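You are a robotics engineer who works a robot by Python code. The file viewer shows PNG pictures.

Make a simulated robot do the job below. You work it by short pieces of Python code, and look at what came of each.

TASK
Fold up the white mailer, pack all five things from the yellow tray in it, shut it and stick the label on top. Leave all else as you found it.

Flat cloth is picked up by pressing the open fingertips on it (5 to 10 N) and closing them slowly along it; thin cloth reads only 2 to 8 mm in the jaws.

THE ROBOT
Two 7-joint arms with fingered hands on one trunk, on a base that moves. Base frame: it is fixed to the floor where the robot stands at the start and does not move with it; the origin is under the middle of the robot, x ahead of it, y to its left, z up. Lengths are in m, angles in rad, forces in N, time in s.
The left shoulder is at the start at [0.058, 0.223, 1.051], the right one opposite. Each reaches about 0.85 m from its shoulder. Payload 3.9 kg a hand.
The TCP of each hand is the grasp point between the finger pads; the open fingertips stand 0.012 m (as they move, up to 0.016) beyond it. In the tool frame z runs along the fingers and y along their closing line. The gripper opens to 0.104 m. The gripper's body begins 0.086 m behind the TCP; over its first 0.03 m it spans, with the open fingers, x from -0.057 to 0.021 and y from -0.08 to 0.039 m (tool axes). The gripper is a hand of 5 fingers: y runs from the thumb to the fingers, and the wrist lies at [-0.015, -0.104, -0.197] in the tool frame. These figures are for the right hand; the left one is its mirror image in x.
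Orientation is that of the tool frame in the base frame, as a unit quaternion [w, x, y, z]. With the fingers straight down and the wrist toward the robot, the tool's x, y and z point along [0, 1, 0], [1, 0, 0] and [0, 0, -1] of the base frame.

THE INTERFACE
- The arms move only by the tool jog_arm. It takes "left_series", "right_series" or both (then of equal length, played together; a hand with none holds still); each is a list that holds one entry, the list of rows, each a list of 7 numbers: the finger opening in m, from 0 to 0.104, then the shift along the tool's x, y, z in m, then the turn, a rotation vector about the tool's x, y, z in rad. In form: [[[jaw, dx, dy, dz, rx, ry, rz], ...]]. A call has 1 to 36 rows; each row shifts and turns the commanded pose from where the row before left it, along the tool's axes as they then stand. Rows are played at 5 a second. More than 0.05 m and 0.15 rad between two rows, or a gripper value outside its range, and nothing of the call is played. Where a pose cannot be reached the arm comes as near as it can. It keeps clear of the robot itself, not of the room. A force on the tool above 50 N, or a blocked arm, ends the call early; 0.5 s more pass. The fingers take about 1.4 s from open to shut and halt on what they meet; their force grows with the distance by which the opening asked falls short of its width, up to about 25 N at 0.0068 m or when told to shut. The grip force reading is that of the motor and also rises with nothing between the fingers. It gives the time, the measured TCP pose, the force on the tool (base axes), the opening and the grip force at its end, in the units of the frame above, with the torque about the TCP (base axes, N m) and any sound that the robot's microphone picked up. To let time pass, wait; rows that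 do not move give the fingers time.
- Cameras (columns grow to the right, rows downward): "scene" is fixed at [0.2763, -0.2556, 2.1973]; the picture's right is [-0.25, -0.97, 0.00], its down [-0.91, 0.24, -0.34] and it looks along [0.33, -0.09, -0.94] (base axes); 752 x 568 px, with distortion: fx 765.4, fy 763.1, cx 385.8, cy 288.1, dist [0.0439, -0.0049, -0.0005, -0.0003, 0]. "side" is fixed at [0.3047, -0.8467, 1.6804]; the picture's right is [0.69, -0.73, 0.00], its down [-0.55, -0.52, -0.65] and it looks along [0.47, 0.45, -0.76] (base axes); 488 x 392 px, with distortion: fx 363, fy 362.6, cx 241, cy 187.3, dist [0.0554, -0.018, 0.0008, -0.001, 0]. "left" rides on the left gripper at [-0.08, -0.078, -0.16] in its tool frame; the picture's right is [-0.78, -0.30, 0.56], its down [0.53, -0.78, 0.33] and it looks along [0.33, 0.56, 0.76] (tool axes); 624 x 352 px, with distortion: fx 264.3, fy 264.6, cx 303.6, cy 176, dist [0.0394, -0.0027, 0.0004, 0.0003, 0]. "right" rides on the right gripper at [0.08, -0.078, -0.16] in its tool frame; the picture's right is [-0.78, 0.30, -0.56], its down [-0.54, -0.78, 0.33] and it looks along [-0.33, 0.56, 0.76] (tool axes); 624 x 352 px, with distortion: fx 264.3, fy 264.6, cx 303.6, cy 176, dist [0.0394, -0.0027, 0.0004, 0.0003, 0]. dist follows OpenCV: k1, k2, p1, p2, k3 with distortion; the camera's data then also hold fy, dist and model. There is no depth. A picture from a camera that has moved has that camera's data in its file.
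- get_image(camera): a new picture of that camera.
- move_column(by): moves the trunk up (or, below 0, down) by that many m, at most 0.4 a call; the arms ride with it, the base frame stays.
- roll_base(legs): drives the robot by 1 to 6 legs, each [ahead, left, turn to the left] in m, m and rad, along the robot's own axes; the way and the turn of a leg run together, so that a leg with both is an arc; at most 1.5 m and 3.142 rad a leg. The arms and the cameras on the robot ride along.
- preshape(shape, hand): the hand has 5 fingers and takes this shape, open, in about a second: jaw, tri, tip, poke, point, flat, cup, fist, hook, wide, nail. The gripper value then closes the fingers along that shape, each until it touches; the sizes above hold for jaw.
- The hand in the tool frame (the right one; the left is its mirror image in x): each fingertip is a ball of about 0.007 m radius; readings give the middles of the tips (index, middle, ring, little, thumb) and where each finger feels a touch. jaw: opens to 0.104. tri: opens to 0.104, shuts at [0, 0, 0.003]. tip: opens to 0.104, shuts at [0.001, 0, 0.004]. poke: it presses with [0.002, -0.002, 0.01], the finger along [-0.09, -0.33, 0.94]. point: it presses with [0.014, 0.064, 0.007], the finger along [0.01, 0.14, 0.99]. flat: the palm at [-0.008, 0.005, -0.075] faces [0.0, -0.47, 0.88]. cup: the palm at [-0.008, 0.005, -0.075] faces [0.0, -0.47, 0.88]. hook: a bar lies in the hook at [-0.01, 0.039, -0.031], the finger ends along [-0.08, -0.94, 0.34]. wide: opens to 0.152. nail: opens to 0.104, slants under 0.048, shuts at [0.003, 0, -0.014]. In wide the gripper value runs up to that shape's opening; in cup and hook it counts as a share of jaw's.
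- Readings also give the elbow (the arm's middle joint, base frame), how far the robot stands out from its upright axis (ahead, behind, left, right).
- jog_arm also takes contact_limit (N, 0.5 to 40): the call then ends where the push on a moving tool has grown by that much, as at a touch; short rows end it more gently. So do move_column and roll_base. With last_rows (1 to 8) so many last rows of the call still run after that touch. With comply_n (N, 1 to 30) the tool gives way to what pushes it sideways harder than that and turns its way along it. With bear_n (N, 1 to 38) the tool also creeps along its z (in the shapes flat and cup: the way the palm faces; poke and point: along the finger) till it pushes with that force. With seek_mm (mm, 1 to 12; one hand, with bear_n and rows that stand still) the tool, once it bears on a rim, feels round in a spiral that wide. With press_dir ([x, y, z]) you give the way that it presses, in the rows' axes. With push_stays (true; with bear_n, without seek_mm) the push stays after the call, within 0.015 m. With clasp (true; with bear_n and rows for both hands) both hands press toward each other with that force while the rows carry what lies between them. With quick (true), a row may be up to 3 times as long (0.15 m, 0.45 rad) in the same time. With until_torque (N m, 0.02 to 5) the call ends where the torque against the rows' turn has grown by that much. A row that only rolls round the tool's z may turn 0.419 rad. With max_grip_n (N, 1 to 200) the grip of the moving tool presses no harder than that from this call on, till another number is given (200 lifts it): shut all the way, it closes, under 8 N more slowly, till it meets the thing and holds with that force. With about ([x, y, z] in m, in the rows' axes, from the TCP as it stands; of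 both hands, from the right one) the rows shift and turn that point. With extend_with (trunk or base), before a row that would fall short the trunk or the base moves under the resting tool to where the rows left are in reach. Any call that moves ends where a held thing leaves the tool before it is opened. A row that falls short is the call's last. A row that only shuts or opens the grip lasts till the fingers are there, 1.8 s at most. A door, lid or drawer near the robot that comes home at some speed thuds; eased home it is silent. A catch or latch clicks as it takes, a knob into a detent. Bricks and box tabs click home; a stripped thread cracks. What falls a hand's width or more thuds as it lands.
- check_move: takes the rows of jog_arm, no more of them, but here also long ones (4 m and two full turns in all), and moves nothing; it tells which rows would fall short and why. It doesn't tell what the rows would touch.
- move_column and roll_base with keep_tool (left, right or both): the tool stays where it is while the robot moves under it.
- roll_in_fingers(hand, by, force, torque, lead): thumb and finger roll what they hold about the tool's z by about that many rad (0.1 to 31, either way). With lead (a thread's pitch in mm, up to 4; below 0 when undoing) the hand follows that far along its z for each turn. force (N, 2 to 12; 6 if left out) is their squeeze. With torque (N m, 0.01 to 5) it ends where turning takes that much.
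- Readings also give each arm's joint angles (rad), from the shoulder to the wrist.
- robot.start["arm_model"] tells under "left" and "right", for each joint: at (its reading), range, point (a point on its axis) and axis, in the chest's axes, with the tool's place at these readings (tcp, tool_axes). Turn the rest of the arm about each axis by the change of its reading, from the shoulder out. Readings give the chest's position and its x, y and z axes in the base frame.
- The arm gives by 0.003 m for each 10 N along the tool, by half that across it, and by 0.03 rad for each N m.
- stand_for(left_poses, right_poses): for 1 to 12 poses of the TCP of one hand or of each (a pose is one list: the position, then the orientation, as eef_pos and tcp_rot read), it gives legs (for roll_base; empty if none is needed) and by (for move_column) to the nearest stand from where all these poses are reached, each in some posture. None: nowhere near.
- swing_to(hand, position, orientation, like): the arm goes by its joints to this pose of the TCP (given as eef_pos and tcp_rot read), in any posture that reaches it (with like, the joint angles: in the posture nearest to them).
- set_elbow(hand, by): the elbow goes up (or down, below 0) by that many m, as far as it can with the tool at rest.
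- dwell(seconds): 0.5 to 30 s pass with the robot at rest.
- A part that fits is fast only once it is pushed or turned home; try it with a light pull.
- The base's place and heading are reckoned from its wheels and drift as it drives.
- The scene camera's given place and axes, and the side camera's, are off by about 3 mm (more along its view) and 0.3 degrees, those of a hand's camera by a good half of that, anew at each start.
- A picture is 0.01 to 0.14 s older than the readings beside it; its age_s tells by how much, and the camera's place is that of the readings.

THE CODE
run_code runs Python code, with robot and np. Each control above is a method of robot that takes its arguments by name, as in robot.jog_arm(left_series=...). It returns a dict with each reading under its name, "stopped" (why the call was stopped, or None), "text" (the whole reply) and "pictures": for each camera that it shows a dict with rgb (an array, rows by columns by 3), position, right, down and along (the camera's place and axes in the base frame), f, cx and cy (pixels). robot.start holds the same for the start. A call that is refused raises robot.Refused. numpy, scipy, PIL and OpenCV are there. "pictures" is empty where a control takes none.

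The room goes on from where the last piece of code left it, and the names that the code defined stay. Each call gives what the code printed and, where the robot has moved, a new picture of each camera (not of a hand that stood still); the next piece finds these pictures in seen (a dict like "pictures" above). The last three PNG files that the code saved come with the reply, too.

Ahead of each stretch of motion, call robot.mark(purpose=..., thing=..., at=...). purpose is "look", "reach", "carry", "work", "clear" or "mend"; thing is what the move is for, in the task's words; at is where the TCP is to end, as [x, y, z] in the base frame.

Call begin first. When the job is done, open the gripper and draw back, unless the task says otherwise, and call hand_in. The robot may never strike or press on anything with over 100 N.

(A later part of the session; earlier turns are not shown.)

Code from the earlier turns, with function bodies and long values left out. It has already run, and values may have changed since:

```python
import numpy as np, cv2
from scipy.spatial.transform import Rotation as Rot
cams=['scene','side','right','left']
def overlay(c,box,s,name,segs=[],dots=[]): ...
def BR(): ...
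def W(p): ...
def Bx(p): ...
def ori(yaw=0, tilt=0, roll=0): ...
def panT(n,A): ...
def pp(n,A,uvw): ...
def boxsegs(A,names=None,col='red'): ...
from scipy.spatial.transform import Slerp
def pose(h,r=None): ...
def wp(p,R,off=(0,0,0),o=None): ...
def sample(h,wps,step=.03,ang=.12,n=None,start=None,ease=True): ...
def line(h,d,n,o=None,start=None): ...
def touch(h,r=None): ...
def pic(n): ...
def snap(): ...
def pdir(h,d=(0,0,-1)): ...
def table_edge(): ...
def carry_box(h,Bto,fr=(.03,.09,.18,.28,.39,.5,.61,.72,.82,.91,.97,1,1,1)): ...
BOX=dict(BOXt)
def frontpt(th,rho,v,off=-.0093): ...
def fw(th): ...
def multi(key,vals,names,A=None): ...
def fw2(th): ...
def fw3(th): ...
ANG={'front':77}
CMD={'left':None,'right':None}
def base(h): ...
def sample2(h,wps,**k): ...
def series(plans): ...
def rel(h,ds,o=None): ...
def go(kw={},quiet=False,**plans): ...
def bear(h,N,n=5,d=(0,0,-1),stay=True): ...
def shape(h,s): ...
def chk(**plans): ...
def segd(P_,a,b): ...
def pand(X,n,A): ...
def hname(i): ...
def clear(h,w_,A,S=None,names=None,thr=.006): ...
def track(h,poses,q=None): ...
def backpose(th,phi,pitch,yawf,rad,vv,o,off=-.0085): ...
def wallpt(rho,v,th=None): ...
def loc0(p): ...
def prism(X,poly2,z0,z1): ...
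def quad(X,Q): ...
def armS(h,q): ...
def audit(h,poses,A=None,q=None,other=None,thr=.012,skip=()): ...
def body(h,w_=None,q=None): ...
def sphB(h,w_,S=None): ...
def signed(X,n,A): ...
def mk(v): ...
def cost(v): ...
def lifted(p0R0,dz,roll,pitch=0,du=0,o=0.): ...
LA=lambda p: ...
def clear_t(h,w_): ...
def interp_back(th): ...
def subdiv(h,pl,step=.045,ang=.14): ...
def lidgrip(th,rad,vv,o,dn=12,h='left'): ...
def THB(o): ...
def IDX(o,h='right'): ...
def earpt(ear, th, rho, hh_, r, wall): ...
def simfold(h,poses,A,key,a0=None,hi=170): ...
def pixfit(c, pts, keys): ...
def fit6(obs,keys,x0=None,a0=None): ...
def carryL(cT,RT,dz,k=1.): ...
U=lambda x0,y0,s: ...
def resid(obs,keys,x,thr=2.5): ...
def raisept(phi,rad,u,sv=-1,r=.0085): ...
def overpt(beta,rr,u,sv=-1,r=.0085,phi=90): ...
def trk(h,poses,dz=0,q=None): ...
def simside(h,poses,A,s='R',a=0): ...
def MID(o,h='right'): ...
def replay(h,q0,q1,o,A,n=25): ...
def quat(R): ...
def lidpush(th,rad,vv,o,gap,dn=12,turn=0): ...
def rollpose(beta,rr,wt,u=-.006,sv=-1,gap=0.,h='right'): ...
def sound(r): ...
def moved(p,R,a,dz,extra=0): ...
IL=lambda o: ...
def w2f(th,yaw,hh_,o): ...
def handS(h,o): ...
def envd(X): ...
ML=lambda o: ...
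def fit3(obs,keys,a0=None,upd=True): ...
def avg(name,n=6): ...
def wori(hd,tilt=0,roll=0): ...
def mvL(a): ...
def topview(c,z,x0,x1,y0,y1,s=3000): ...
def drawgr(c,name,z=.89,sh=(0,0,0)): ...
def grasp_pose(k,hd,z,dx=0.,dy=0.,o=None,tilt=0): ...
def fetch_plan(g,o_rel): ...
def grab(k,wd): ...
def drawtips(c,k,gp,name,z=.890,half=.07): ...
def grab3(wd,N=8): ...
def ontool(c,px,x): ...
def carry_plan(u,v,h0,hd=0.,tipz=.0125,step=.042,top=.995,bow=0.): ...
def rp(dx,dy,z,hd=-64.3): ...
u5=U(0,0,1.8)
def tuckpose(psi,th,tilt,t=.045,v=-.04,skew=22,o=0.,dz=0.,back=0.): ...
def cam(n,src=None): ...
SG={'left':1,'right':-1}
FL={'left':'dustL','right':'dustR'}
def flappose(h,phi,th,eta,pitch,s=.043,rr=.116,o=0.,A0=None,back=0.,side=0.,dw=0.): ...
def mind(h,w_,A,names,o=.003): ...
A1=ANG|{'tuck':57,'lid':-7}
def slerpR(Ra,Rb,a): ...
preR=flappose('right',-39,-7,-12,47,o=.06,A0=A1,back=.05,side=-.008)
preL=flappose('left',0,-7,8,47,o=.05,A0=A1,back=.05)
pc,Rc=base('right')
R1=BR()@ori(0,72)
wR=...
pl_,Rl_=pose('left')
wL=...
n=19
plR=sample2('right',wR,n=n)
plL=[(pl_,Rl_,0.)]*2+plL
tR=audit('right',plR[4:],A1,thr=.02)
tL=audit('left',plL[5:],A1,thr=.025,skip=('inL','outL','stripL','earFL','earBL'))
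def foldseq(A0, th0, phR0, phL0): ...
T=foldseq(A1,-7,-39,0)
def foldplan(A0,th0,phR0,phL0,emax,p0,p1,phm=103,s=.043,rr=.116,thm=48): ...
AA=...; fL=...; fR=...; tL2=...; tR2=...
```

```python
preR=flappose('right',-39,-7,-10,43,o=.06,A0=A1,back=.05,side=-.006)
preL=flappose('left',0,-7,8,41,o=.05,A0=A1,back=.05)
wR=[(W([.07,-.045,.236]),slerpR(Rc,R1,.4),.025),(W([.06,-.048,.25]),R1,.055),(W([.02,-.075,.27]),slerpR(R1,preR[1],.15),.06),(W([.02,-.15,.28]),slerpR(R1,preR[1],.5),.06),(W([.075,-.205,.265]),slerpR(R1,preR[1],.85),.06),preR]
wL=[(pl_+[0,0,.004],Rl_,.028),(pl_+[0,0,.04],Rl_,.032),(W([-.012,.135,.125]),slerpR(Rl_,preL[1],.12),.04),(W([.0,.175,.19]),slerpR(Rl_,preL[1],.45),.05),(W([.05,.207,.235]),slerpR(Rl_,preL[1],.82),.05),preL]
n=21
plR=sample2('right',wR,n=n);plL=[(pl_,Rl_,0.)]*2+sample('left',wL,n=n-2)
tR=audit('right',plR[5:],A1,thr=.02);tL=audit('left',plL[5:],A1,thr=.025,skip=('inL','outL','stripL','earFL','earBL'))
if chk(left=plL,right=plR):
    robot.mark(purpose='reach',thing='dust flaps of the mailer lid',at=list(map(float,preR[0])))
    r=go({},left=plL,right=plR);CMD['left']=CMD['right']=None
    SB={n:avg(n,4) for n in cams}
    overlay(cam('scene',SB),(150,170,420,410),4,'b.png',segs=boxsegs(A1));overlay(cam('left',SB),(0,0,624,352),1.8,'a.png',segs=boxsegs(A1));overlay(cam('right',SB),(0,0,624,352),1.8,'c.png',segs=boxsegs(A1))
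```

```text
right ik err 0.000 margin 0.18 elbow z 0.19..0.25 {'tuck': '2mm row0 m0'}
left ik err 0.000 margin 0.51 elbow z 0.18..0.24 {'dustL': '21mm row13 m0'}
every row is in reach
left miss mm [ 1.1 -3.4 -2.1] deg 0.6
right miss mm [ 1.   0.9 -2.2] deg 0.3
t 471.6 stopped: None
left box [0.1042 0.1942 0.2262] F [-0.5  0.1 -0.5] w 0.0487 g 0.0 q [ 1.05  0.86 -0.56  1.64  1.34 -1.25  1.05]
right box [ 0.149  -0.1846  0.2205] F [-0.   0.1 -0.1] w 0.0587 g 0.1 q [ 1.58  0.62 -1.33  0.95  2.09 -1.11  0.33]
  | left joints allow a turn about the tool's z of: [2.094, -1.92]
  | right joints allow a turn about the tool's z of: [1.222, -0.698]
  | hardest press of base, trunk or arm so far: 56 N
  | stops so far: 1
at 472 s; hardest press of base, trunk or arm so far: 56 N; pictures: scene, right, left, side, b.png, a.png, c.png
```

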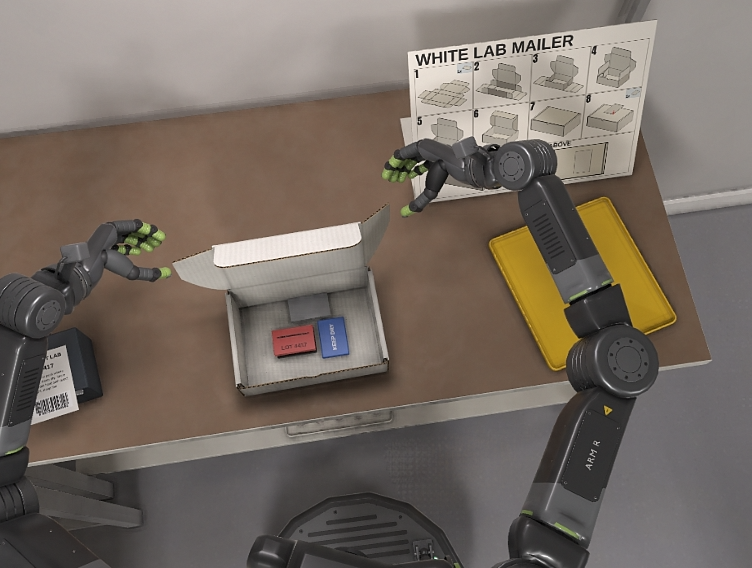

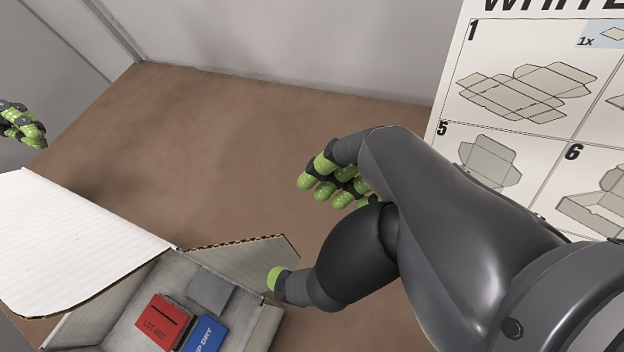

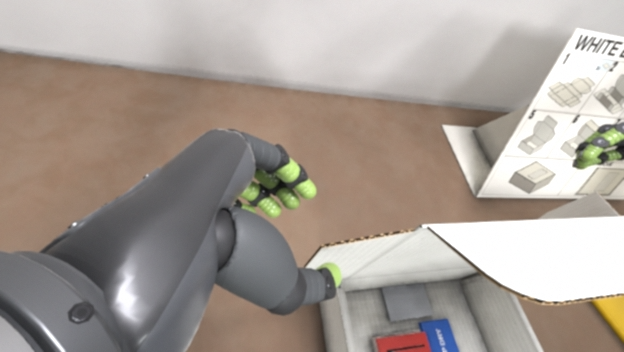

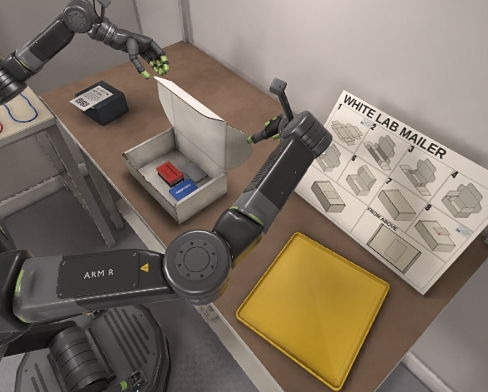

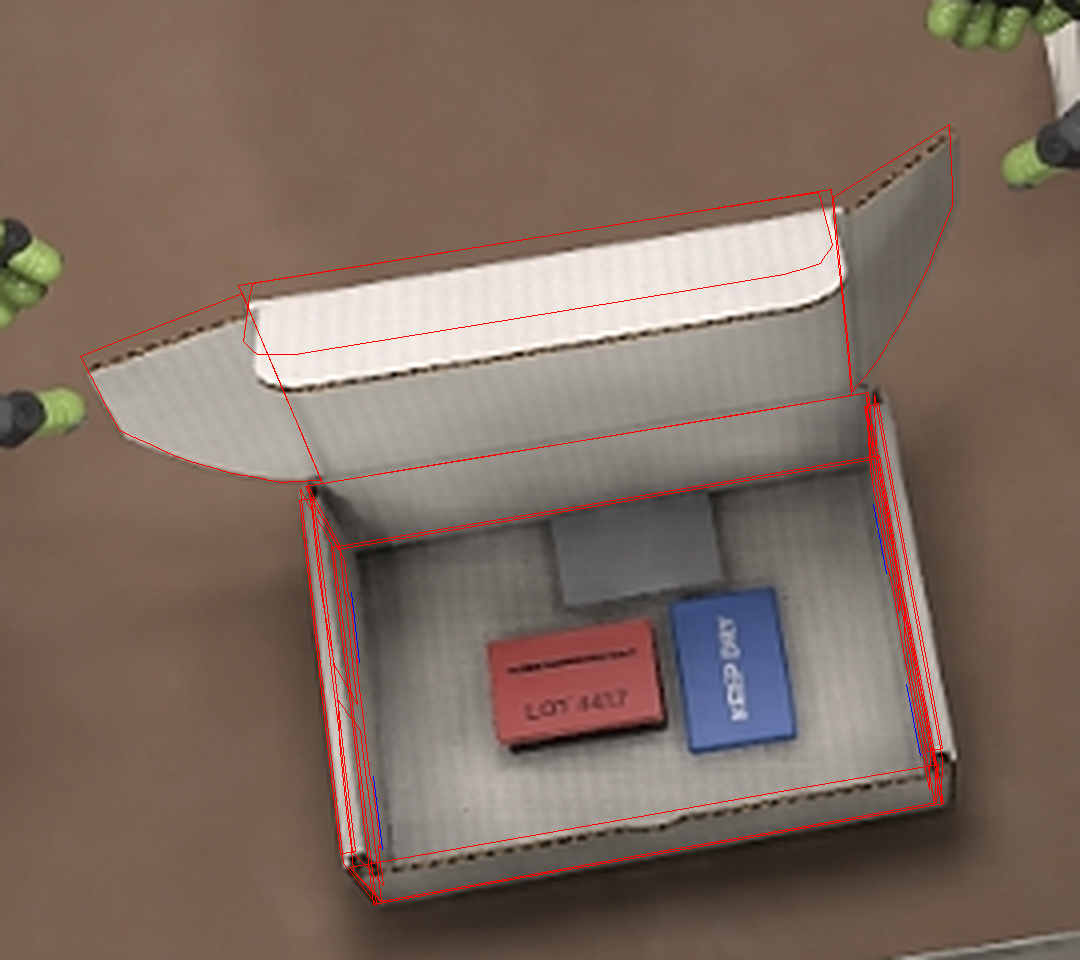

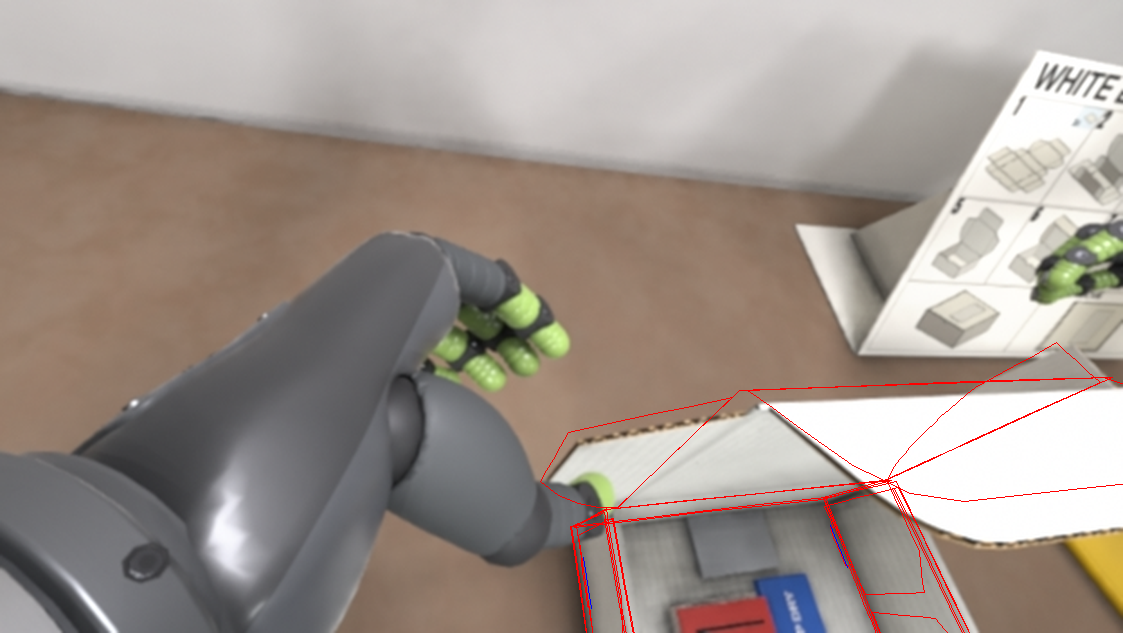

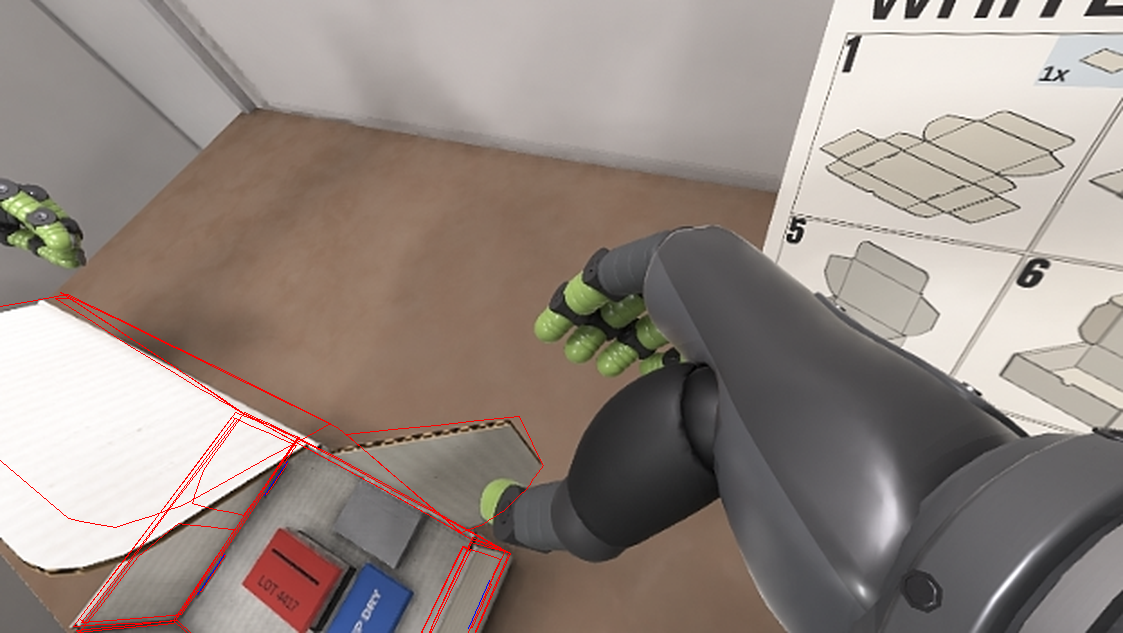

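```python
sc=cam('scene',SB);cl=cam('left',SB);cr=cam('right',SB);u6=U(150,170,4)
ANG['tuck']=62
ob=[(sc,'dustL',(.2883,.1835,.0015),u6(88,371)),(sc,'dustR',(.2883,-.1835,.0015),u6(952,134)),(sc,'lid',(.319,.115,.0015),u6(247,307)),(sc,'lid',(.319,-.115,.0015),u6(839,211)),
(sc,'front',(-.1595,.1225,.0015),u6(353,873)),(sc,'front',(-.1595,-.1225,.0015),u6(947,773)),(sc,'back',(.16,.1225,.0015),u6(310,484)),(sc,'back',(.16,-.1225,.0015),u6(874,389)),
(sc,'tuck',(.391,.09,.0015),u6(305,388)),(sc,'tuck',(.391,-.09,.0015),u6(794,308)),
(cl,'dustL',(.2883,.1835,.0015),u5(578,443)),(cl,'lid',(.319,.115,.0015),u5(763,407)),(cl,'dustR',(.2883,-.1835,.0015),u5(1073,349)),
(cr,'dustR',(.2883,-.1835,.0015),u5(510,422)),(cr,'lid',(.319,-.115,.0015),u5(322,447)),(cr,'lid',(.319,.115,.0015),u5(44,301)),(cr,'dustR',(.2295,-.1835,.0015),u5(541,466))]
fit3(ob,['lid','dustL','dustR','tuck','front'])
x=fit6(ob,['lid','dustL','dustR','tuck','front']);resid(ob,['lid','dustL','dustR','tuck','front'],x,1.5)
overlay(cam('scene',SB),(150,170,420,410),4,'b.png',segs=boxsegs(ANG));overlay(cam('side',SB),(110,50,265,230),5.5,'c.png',segs=boxsegs(ANG))
A1=dict(ANG)
def foldplan(A0,emax=59,p0=40,p1=46,phm=103,s=.043,rr=.116,thm=48):
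    th0,phR0,phL0=A0['lid'],A0['dustR'],A0['dustL'];fR=[];fL=[];AA=[]
    for a in(-33,-24,-14,-4,7,18,29,40,51,62,73,83,92,99,phm):
        a=a+(phR0+39)*max(0,-a/39);b=a if a>=29 else phL0+(29-phL0)*(max(0,a+24)/53)**1.75
        eR=min(np.interp(a,[-33,-24,-14,-4,7,18,29,40,51,62,73,83],[-10,-5,2,10,20,30,40,48,54,57,59,60]),emax)
        eL=min(np.interp(b,[0,1,4,10,19,29,40,51,62,73,83],[8,12,17,23,31,40,48,54,57,59,60]),emax)
        t=th0+np.interp(a,[83,phm],[0,2])
        fR.append(flappose('right',a,t,eR,np.interp(a,[-33,40],[43,p0]),s,rr,A0=A0));fL.append(flappose('left',b,t,eL,p0,s,rr,A0=A0));AA.append(A0|{'dustR':a,'dustL':b,'lid':t})
    for t in np.linspace(th0+2,thm,9)[1:]:
        p=p0+(p1-p0)*max(t,0)/thm
        fR.append(flappose('right',phm,t,emax,p,s,rr,A0=A0));fL.append(flappose('left',phm,t,emax,p,s,rr,A0=A0));AA.append(A0|{'dustR':phm,'dustL':phm,'lid':t})
    return fR,fL,AA
fR,fL,AA=foldplan(A1)
gR=flappose('right',A1['dustR']+2,A1['lid'],-11,43,o=.03,A0=A1);gL=flappose('left',A1['dustL'],A1['lid'],6,40,o=.026,A0=A1)
apR=sample('right',[flappose('right',A1['dustR'],A1['lid'],-11,43,o=.05,A0=A1,back=.025,side=-.004),gR],n=5);apL=sample('left',[flappose('left',A1['dustL'],A1['lid'],7,40,o=.04,A0=A1,back=.025),gL],n=5)
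tR=audit('right',apR,A1,thr=.03);tL=audit('left',apL,A1,thr=.03)
tR2=audit('right',fR,AA,q=tR[-1][0],thr=.025,skip=('dustR','earFR','inR','outR'));tL2=audit('left',fL,AA,q=tL[-1][0],thr=.025,skip=('dustL','earFL','inL','outL'),other=[body('right',w,x[0]) for w,x in zip(fR,tR2)])
chk(left=apL+fL,right=apR+fR)
```

```text
shift [ 0.0016 -0.0018  0.    ] yaw -4.5 {'lid': -2.6, 'dustL': -0.7, 'dustR': -41.0, 'tuck': 56.6, 'front': 85.1} res med 0.44 max 5.7
c [ 0.6796 -0.232   0.8859] in old box [-0.0052 -0.0007  0.006 ] ypr [-4.4  2.2 -0. ] {'lid': -1.5, 'dustL': -0.4, 'dustR': -41.2, 'tuck': 59.1, 'front': 84.9} res med 0.34 max 3.6
2 lid (0.319, 0.115, 0.0015) [211. 246.] [-0.4 -1.5]
3 lid (0.319, -0.115, 0.0015) [359. 222.] [ 0.5 -1.4]
11 lid (0.319, 0.115, 0.0015) [424. 226.] [-3.6  0.2]
12 dustR (0.2883, -0.1835, 0.0015) [596. 194.] [-0.2 -1.7]
right ik err 0.000 margin 0.86 elbow z 0.23..0.28 {'dustR': '-1mm row4 r0', 'lid': '29mm row4 thumb0'}
left ik err 0.000 margin 0.78 elbow z 0.20..0.21 {'dustL': '9mm row4 r0'}
right ik err 0.000 margin 0.08 elbow z -0.02..0.22 {'stripR': '7mm row22 l0'}
left ik err 0.002 margin 0.00 elbow z -0.02..0.20 {'stripL': '7mm row22 l0'}
every row is in reach
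at 472 s; hardest press of base, trunk or arm so far: 56 N; pictures: scene, side, b.png, c.png
```

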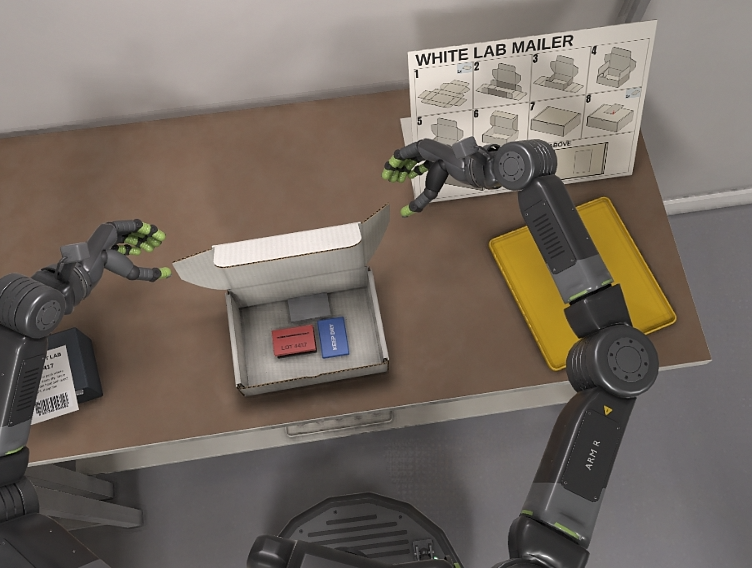

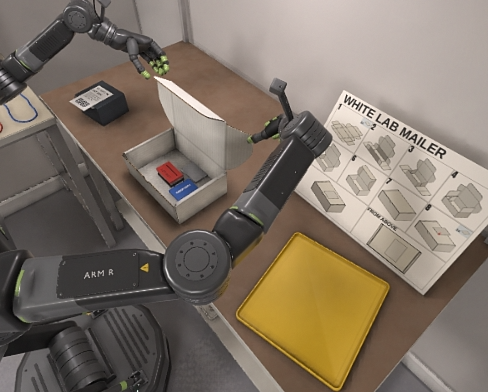

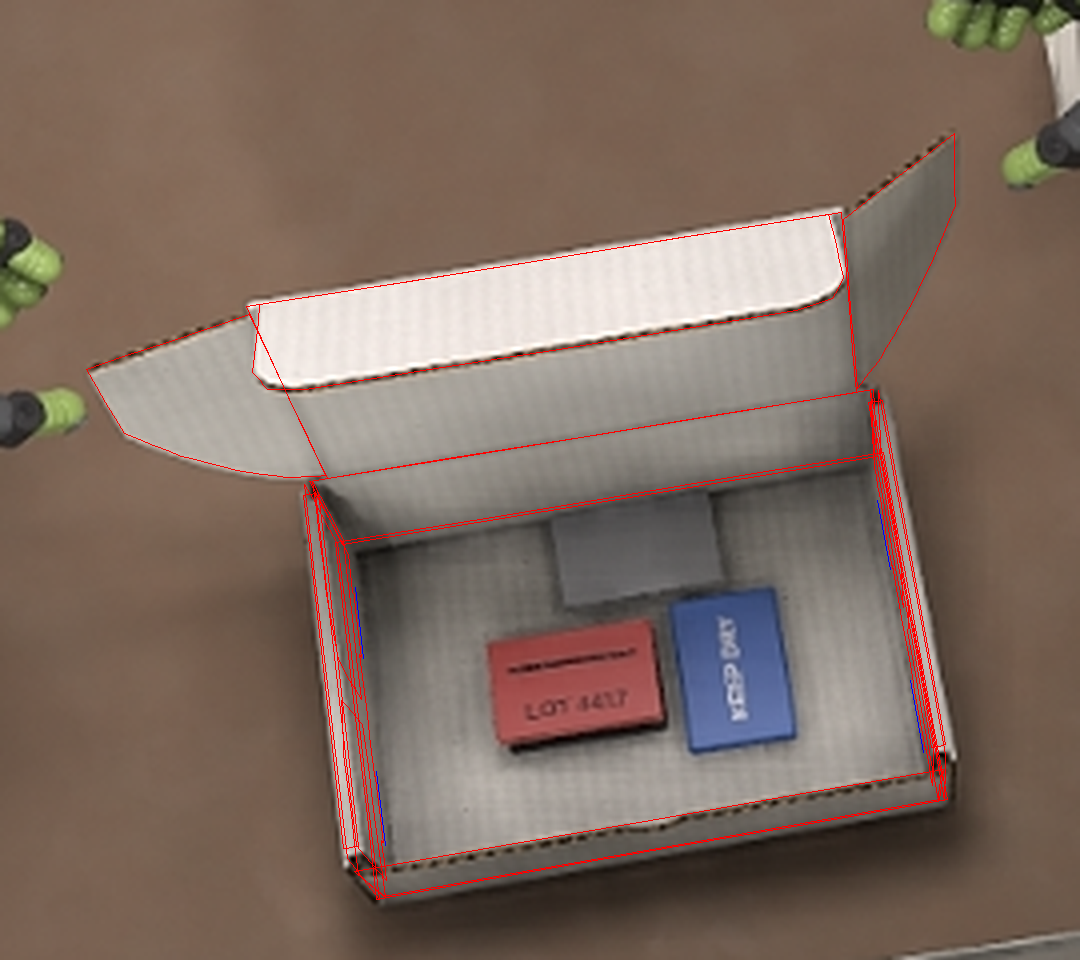

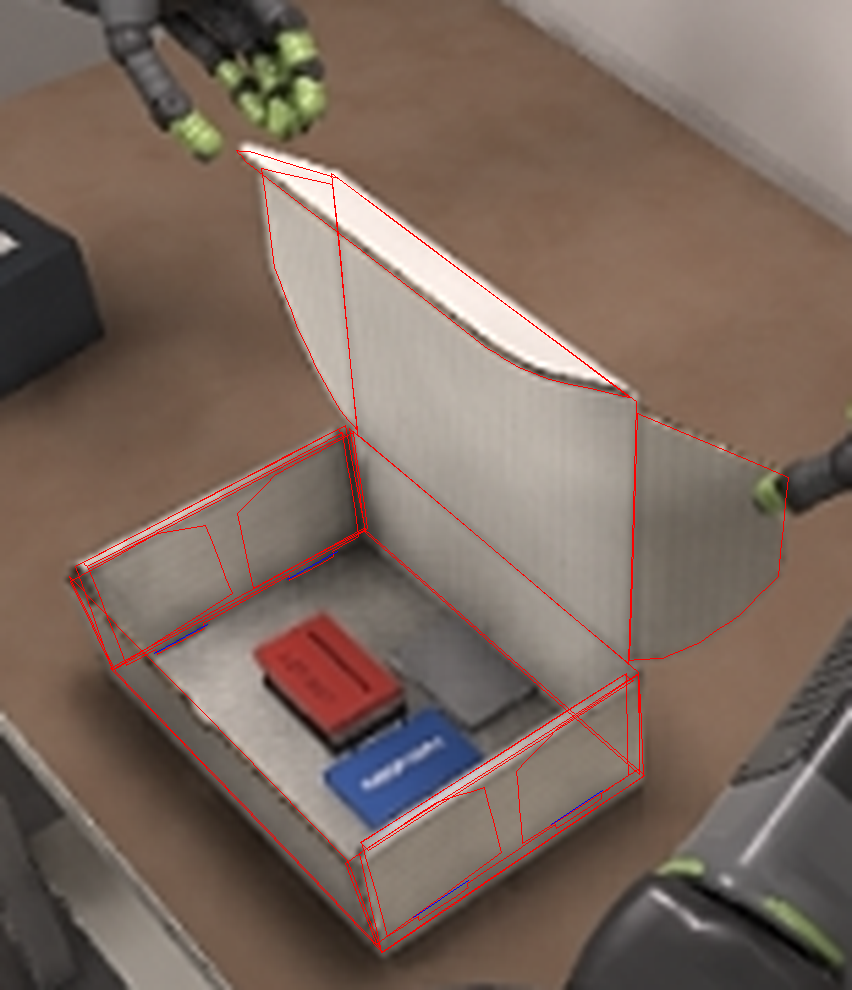

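```python
clR=[flappose('right',a,A1['lid'],-11,43,o=o,A0=A1) for a,o in((-37,.018),(-34,.008),(-32,0.))];clR.append(clR[-1])
clL=[flappose('left',A1['dustL'],A1['lid'],6,40,o=o,A0=A1) for o in(.016,.006,0.,0.)]
robot.mark(purpose='reach',thing='dust flaps of the mailer lid',at=list(map(float,gR[0])))
r=go({'max_grip_n':18},left=apL+clL,right=apR+clR);print(touch('left'));print(touch('right'))
okk=all(r[h+'_gripper_force']>8 and r.get(h+'_touch') and r[h+'_touch'][4] is not None for h in('left','right'))
if okk and not r['stopped']:
    def sub2(pa,pb,ang=.14):
        oa=[pa[0]];ob_=[pb[0]]
        for i in range(1,len(pa)):
            m=max(np.linalg.norm(Rot.from_matrix(p_[i-1][1].T@p_[i][1]).as_rotvec()) for p_ in(pa,pb));k=int(np.ceil(m/ang))or 1
            for j in range(1,k+1):
                for src,dst in((pa,oa),(pb,ob_)):
                    a=j/k;dst.append((src[i-1][0]*(1-a)+src[i][0]*a,slerpR(src[i-1][1],src[i][1],a),src[i-1][2]*(1-a)+src[i][2]*a))
        return oa[1:],ob_[1:]
    pR_,pL_=sub2([clR[-1]]+fR[1:10],[clL[-1]]+fL[1:10]);print(len(pR_))
    robot.mark(purpose='work',thing='dust flaps of the mailer lid',at=list(map(float,pR_[-1][0])))
    r=go({},left=pL_,right=pR_);print(touch('left'));print(touch('right'))
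    SB=snap();overlay(cam('scene',SB),(150,170,420,410),4,'b.png',segs=boxsegs(AA[9]));overlay(cam('side',SB),(110,50,265,230),5.5,'c.png',segs=boxsegs(AA[9]))
```

```text
left miss mm [-1.4  1.2  1.3] deg 0.6
right miss mm [-1.2 -0.8  2.8] deg 0.6
t 473.9 stopped: None
left box [0.0935 0.1615 0.1973] F [-0.4 -0.7 -0.1] w 0.0 g 17.8 q [ 0.93  0.84 -0.56  1.76  1.25 -1.11  1.1 ]
right box [ 0.1166 -0.1544  0.1971] F [ 0.2  0.  -0.6] w 0.0027 g 17.9 q [ 1.52  0.74 -1.37  1.25  2.05 -0.91  0.41]
  | left_touch: [[-0.0068, -0.0012, 0.0043], [0.0108, -0.0007, 0.0045], [0.0284, -0.0007, 0.001], -, [-0.0005, -0.0039, 0.0047]]
  | right_touch: [[0.005, -0.0007, 0.0019], [-0.0119, 0.0009, 0.0035], [-0.0281, 0.0039, -0.0014], -, [0.0016, -0.0028, 0.0029]]
  | left joints allow a turn about the tool's z of: [2.269, -2.443]
  | right joints allow a turn about the tool's z of: [1.745, -1.047]
  | hardest press of base, trunk or arm so far: 56 N
  | stops so far: 1
[(0, array([0.0933, 0.1538, 0.1998])), (1, array([0.0915, 0.1649, 0.1862])), (2, array([0.0891, 0.1788, 0.1751])), (4, array([0.0899, 0.1572, 0.1949]))]
[(0, array([ 0.1152, -0.1499,  0.1996])), (1, array([ 0.1176, -0.1597,  0.1859])), (2, array([ 0.1225, -0.1734,  0.1768])), (4, array([ 0.1132, -0.1518,  0.1966]))]
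13
left miss mm [ 1.5  0.5 -0. ] deg 0.1
right miss mm [-0.4 -2.1  0.8] deg 0.7
t 477.3 stopped: None
left box [0.0564 0.1369 0.1991] F [-0.   3.1 -1.8] w 0.0 g 18.3 q [ 1.03  0.59 -0.81  2.16  0.32 -1.91  2.17]
right box [ 0.0545 -0.1386  0.1999] F [ 1.2 -3.   2.7] w 0.0011 g 18.6 q [ 1.7   0.7  -1.6   2.09  0.68 -1.55  2.66]
  | left_touch: [[-0.0065, -0.0001, 0.004], [0.0107, -0.0002, 0.0029], [0.0278, 0.0002, -0.0001], -, [-0.0002, -0.0028, 0.0014]]
  | right_touch: [[0.0046, 0.0026, 0.0035], [-0.0107, 0.0007, 0.0042], [-0.0279, -0.0005, -0.0002], -, [-0.0001, -0.0017, 0.0026]]
  | left joints allow a turn about the tool's z of: [6.283, -0.698]
  | right joints allow a turn about the tool's z of: [0.873, -6.283]
  | hardest press of base, trunk or arm so far: 56 N
  | stops so far: 1
[(0, array([0.0626, 0.1329, 0.201 ])), (1, array([0.0516, 0.1393, 0.1894])), (2, array([0.0398, 0.1469, 0.1791])), (4, array([0.0558, 0.1339, 0.1984]))]
[(0, array([ 0.0607, -0.1377,  0.2008])), (1, array([ 0.051 , -0.1411,  0.1892])), (2, array([ 0.0376, -0.1479,  0.1797])), (4, array([ 0.055 , -0.1361,  0.1981]))]
at 477 s; hardest press of base, trunk or arm so far: 56 N; pictures: scene, right, left, side, b.png, c.png
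```

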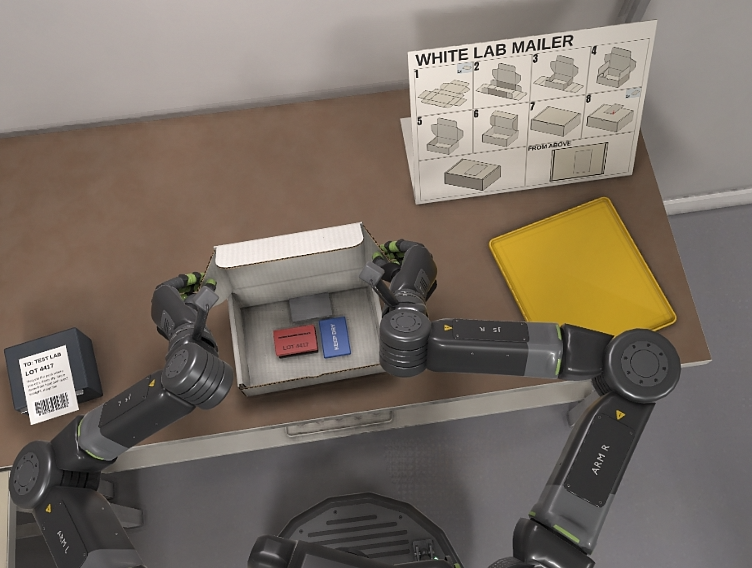

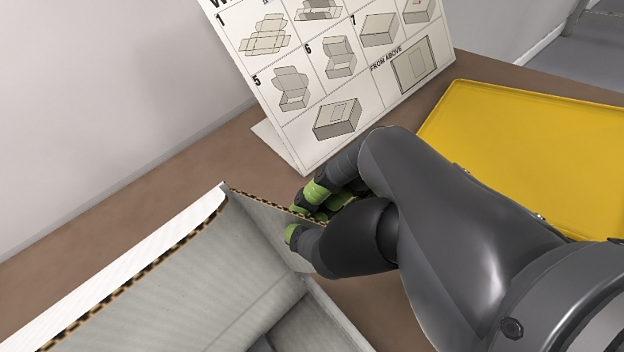

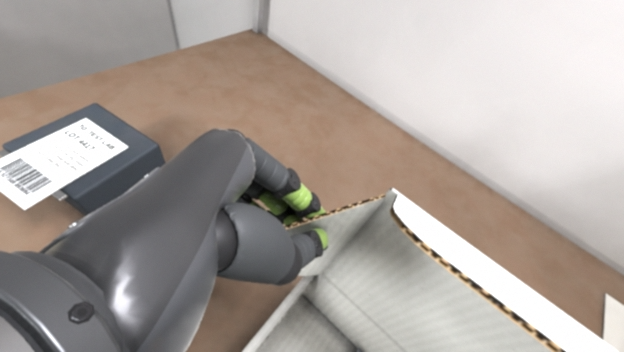

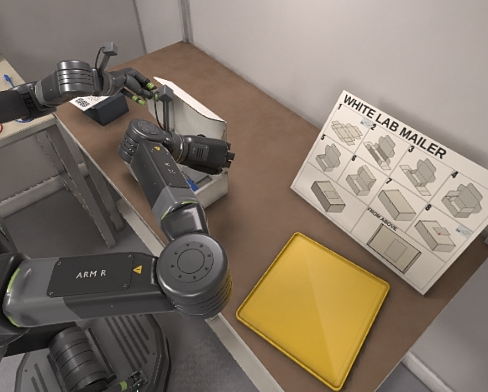

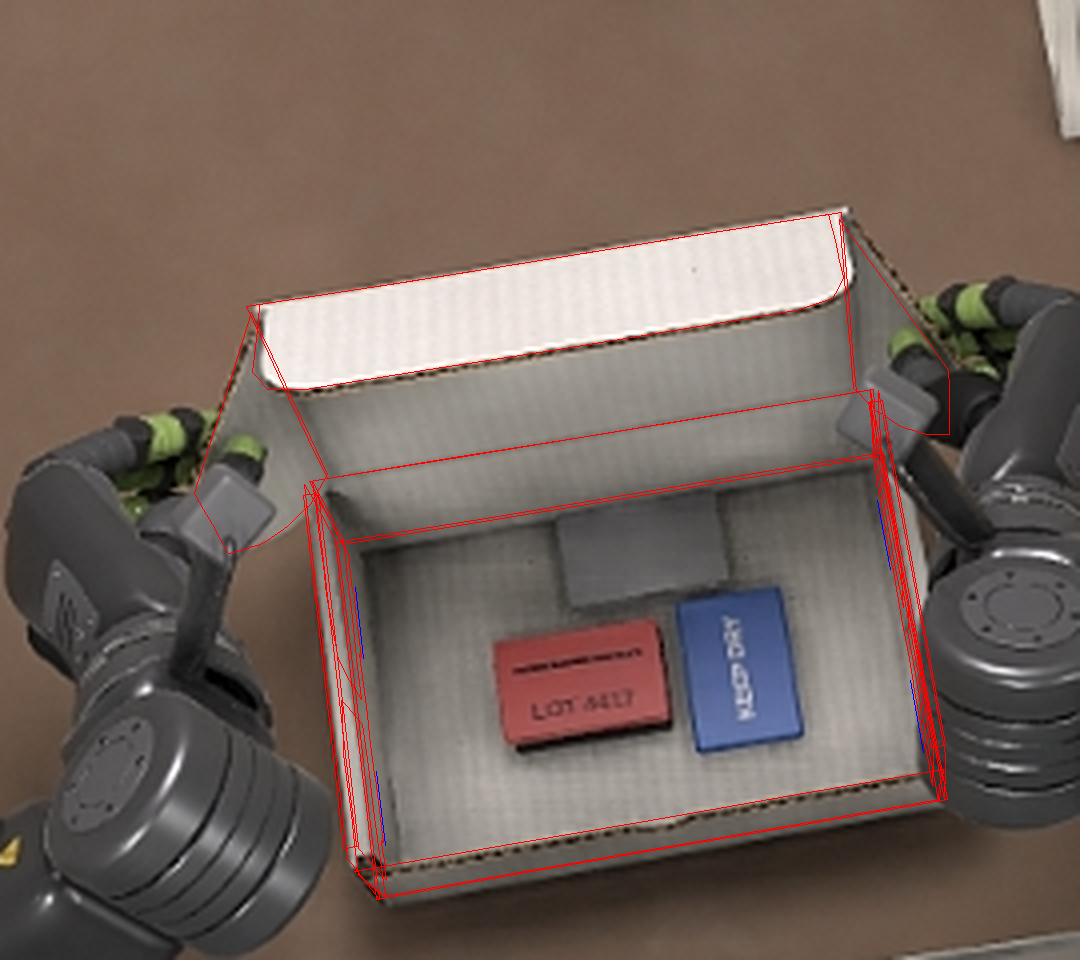

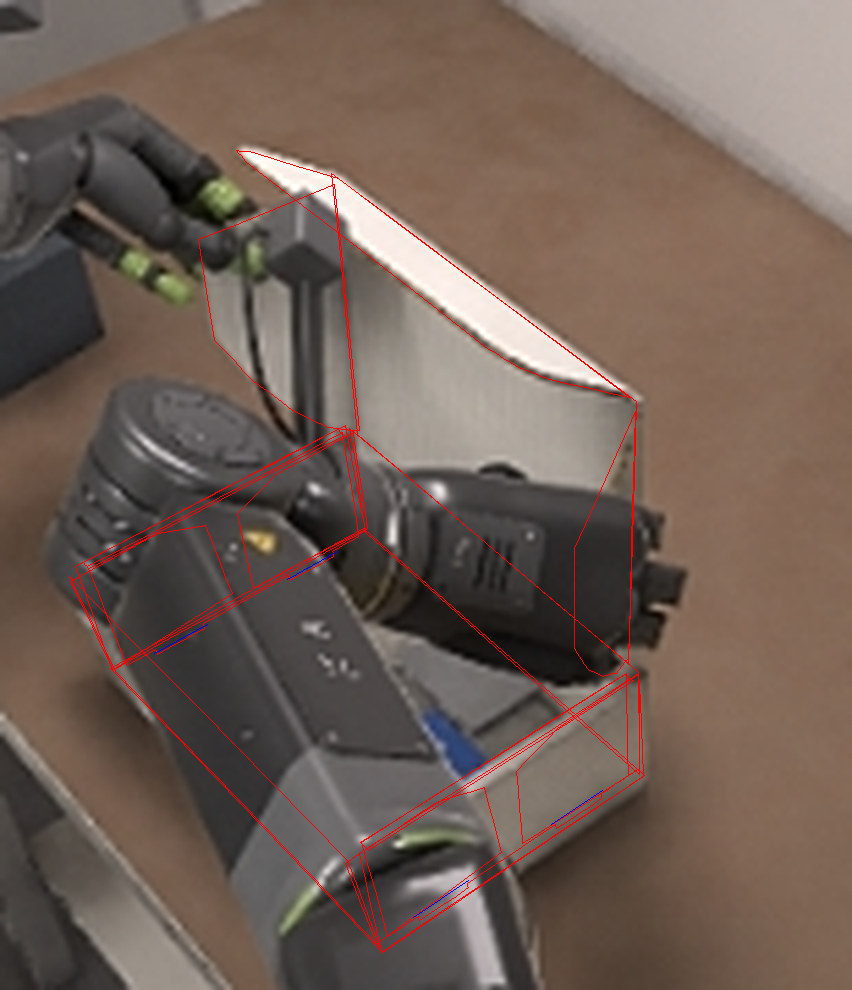

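```python
BOX['c']=W([-.0005,-.002,0])
def restplan(eL,eR,pL0,pR0,p1,phm=104,thm=46,s=.043,rr=.118):
    th0=A1['lid'];fR=[];fL=[];AA=[]
    for a in(71,80,88,95,101,phm):
        f=(a-62)/(phm-62);t=th0+np.interp(a,[88,phm],[0,2])
        fR.append(flappose('right',a,t,57+(eR-57)*f,40+(pR0-40)*f,s,rr,A0=A1));fL.append(flappose('left',a,t,57+(eL-57)*f,40+(pL0-40)*f,s,rr,A0=A1));AA.append(A1|{'dustR':a,'dustL':a,'lid':t})
    for t in np.linspace(th0+2,thm,10)[1:]:
        f=max(t,0)/thm
        fR.append(flappose('right',phm,t,eR,pR0+(p1-pR0)*f,s,rr,A0=A1));fL.append(flappose('left',phm,t,eL,pL0+(p1-pL0)*f,s,rr,A0=A1));AA.append(A1|{'dustR':phm,'dustL':phm,'lid':t})
    return fR,fL,AA
for a in[(59,59,40,40,44),(57,59,38,40,42),(55,59,36,38,40)]:
    fR,fL,AA=restplan(*a);print(a);chk(left=fL,right=fR)
    tR2=audit('right',fR,AA,thr=.025,skip=('dustR','earFR','inR','outR'));tL2=audit('left',fL,AA,thr=.025,skip=('dustL','earFL','inL','outL'),other=[body('right',w,x[0]) for w,x in zip(fR,tR2)])
```

```text
(59, 59, 40, 40, 44)
every row is in reach
right ik err 0.000 margin 0.12 elbow z -0.02..0.30 {'stripR': '11mm row14 l0'}
left ik err 0.004 margin 0.00 elbow z -0.02..0.16 {'stripL': '11mm row14 l0'}
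(57, 59, 38, 40, 42)
every row is in reach
right ik err 0.000 margin 0.12 elbow z -0.02..0.30 {'stripR': '10mm row14 l0'}
left ik err 0.000 margin 0.03 elbow z -0.02..0.16 {'stripL': '11mm row14 l0'}
(55, 59, 36, 38, 40)
every row is in reach
right ik err 0.000 margin 0.14 elbow z -0.02..0.29 {'stripR': '9mm row14 l0', 'front': '24mm row14 palm'}
left ik err 0.000 margin 0.07 elbow z -0.02..0.16 {'stripL': '11mm row14 l0'}
at 477 s; hardest press of base, trunk or arm so far: 56 N; pictures: scene, side
```

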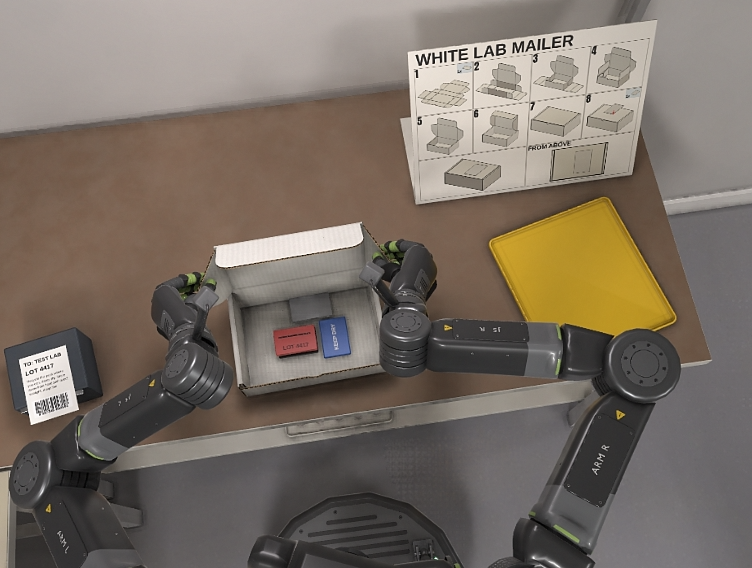

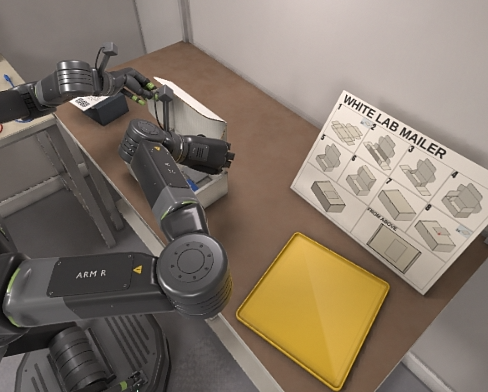

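```python
fR,fL,AA=restplan(57,58,38,39,42)
robot.mark(purpose='work',thing='dust flaps of the mailer lid',at=list(map(float,fR[5][0])))
r=go({'max_grip_n':7},left=fL[:6]+[fL[5]],right=fR[:6]+[fR[5]]);print(touch('left'));print(touch('right'))
SB=snap();overlay(cam('scene',SB),(150,170,420,410),4,'b.png',segs=boxsegs(AA[5]));overlay(cam('left',SB),(200,100,624,352),2.4,'a.png',segs=boxsegs(AA[5]));overlay(cam('right',SB),(0,100,424,352),2.4,'c.png',segs=boxsegs(AA[5]))
```

```text
left miss mm [1.9 5.3 0.6] deg 1.3
right miss mm [-1.2 -7.2  1.9] deg 1.4
t 479.0 stopped: None
left box [0.0488 0.1112 0.2007] F [ 0.6 10.3 -0.6] w 0.0024 g 7.0 q [ 1.03  0.52 -0.88  2.18  0.2  -1.96  2.24]
right box [ 0.0458 -0.113   0.202 ] F [-1.2 -9.8  1.9] w 0.003 g 7.2 q [ 1.7   0.61 -1.63  2.12  0.63 -1.65  2.78]
  | left_touch: [[-0.0072, 0.0081, 0.0063], [0.0069, 0.005, 0.0123], -, -, [-0.0005, -0.0128, -0.0191]]
  | right_touch: [[0.0074, 0.0096, 0.0068], [-0.007, 0.0045, 0.0109], -, -, [-0.0022, -0.0123, -0.0198]]
  | left joints allow a turn about the tool's z of: [6.283, -0.524]
  | right joints allow a turn about the tool's z of: [0.698, -6.283]
  | hardest press of base, trunk or arm so far: 56 N
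  | stops so far: 1
[(0, array([0.0612, 0.1132, 0.2019])), (1, array([0.0555, 0.1126, 0.1874])), (4, array([0.0301, 0.108 , 0.2137]))]
[(0, array([ 0.0593, -0.1162,  0.203 ])), (1, array([ 0.0511, -0.1149,  0.1895])), (4, array([ 0.0255, -0.1109,  0.2135]))]
at 479 s; hardest press of base, trunk or arm so far: 56 N; pictures: scene, right, left, side, b.png, a.png, c.png
```

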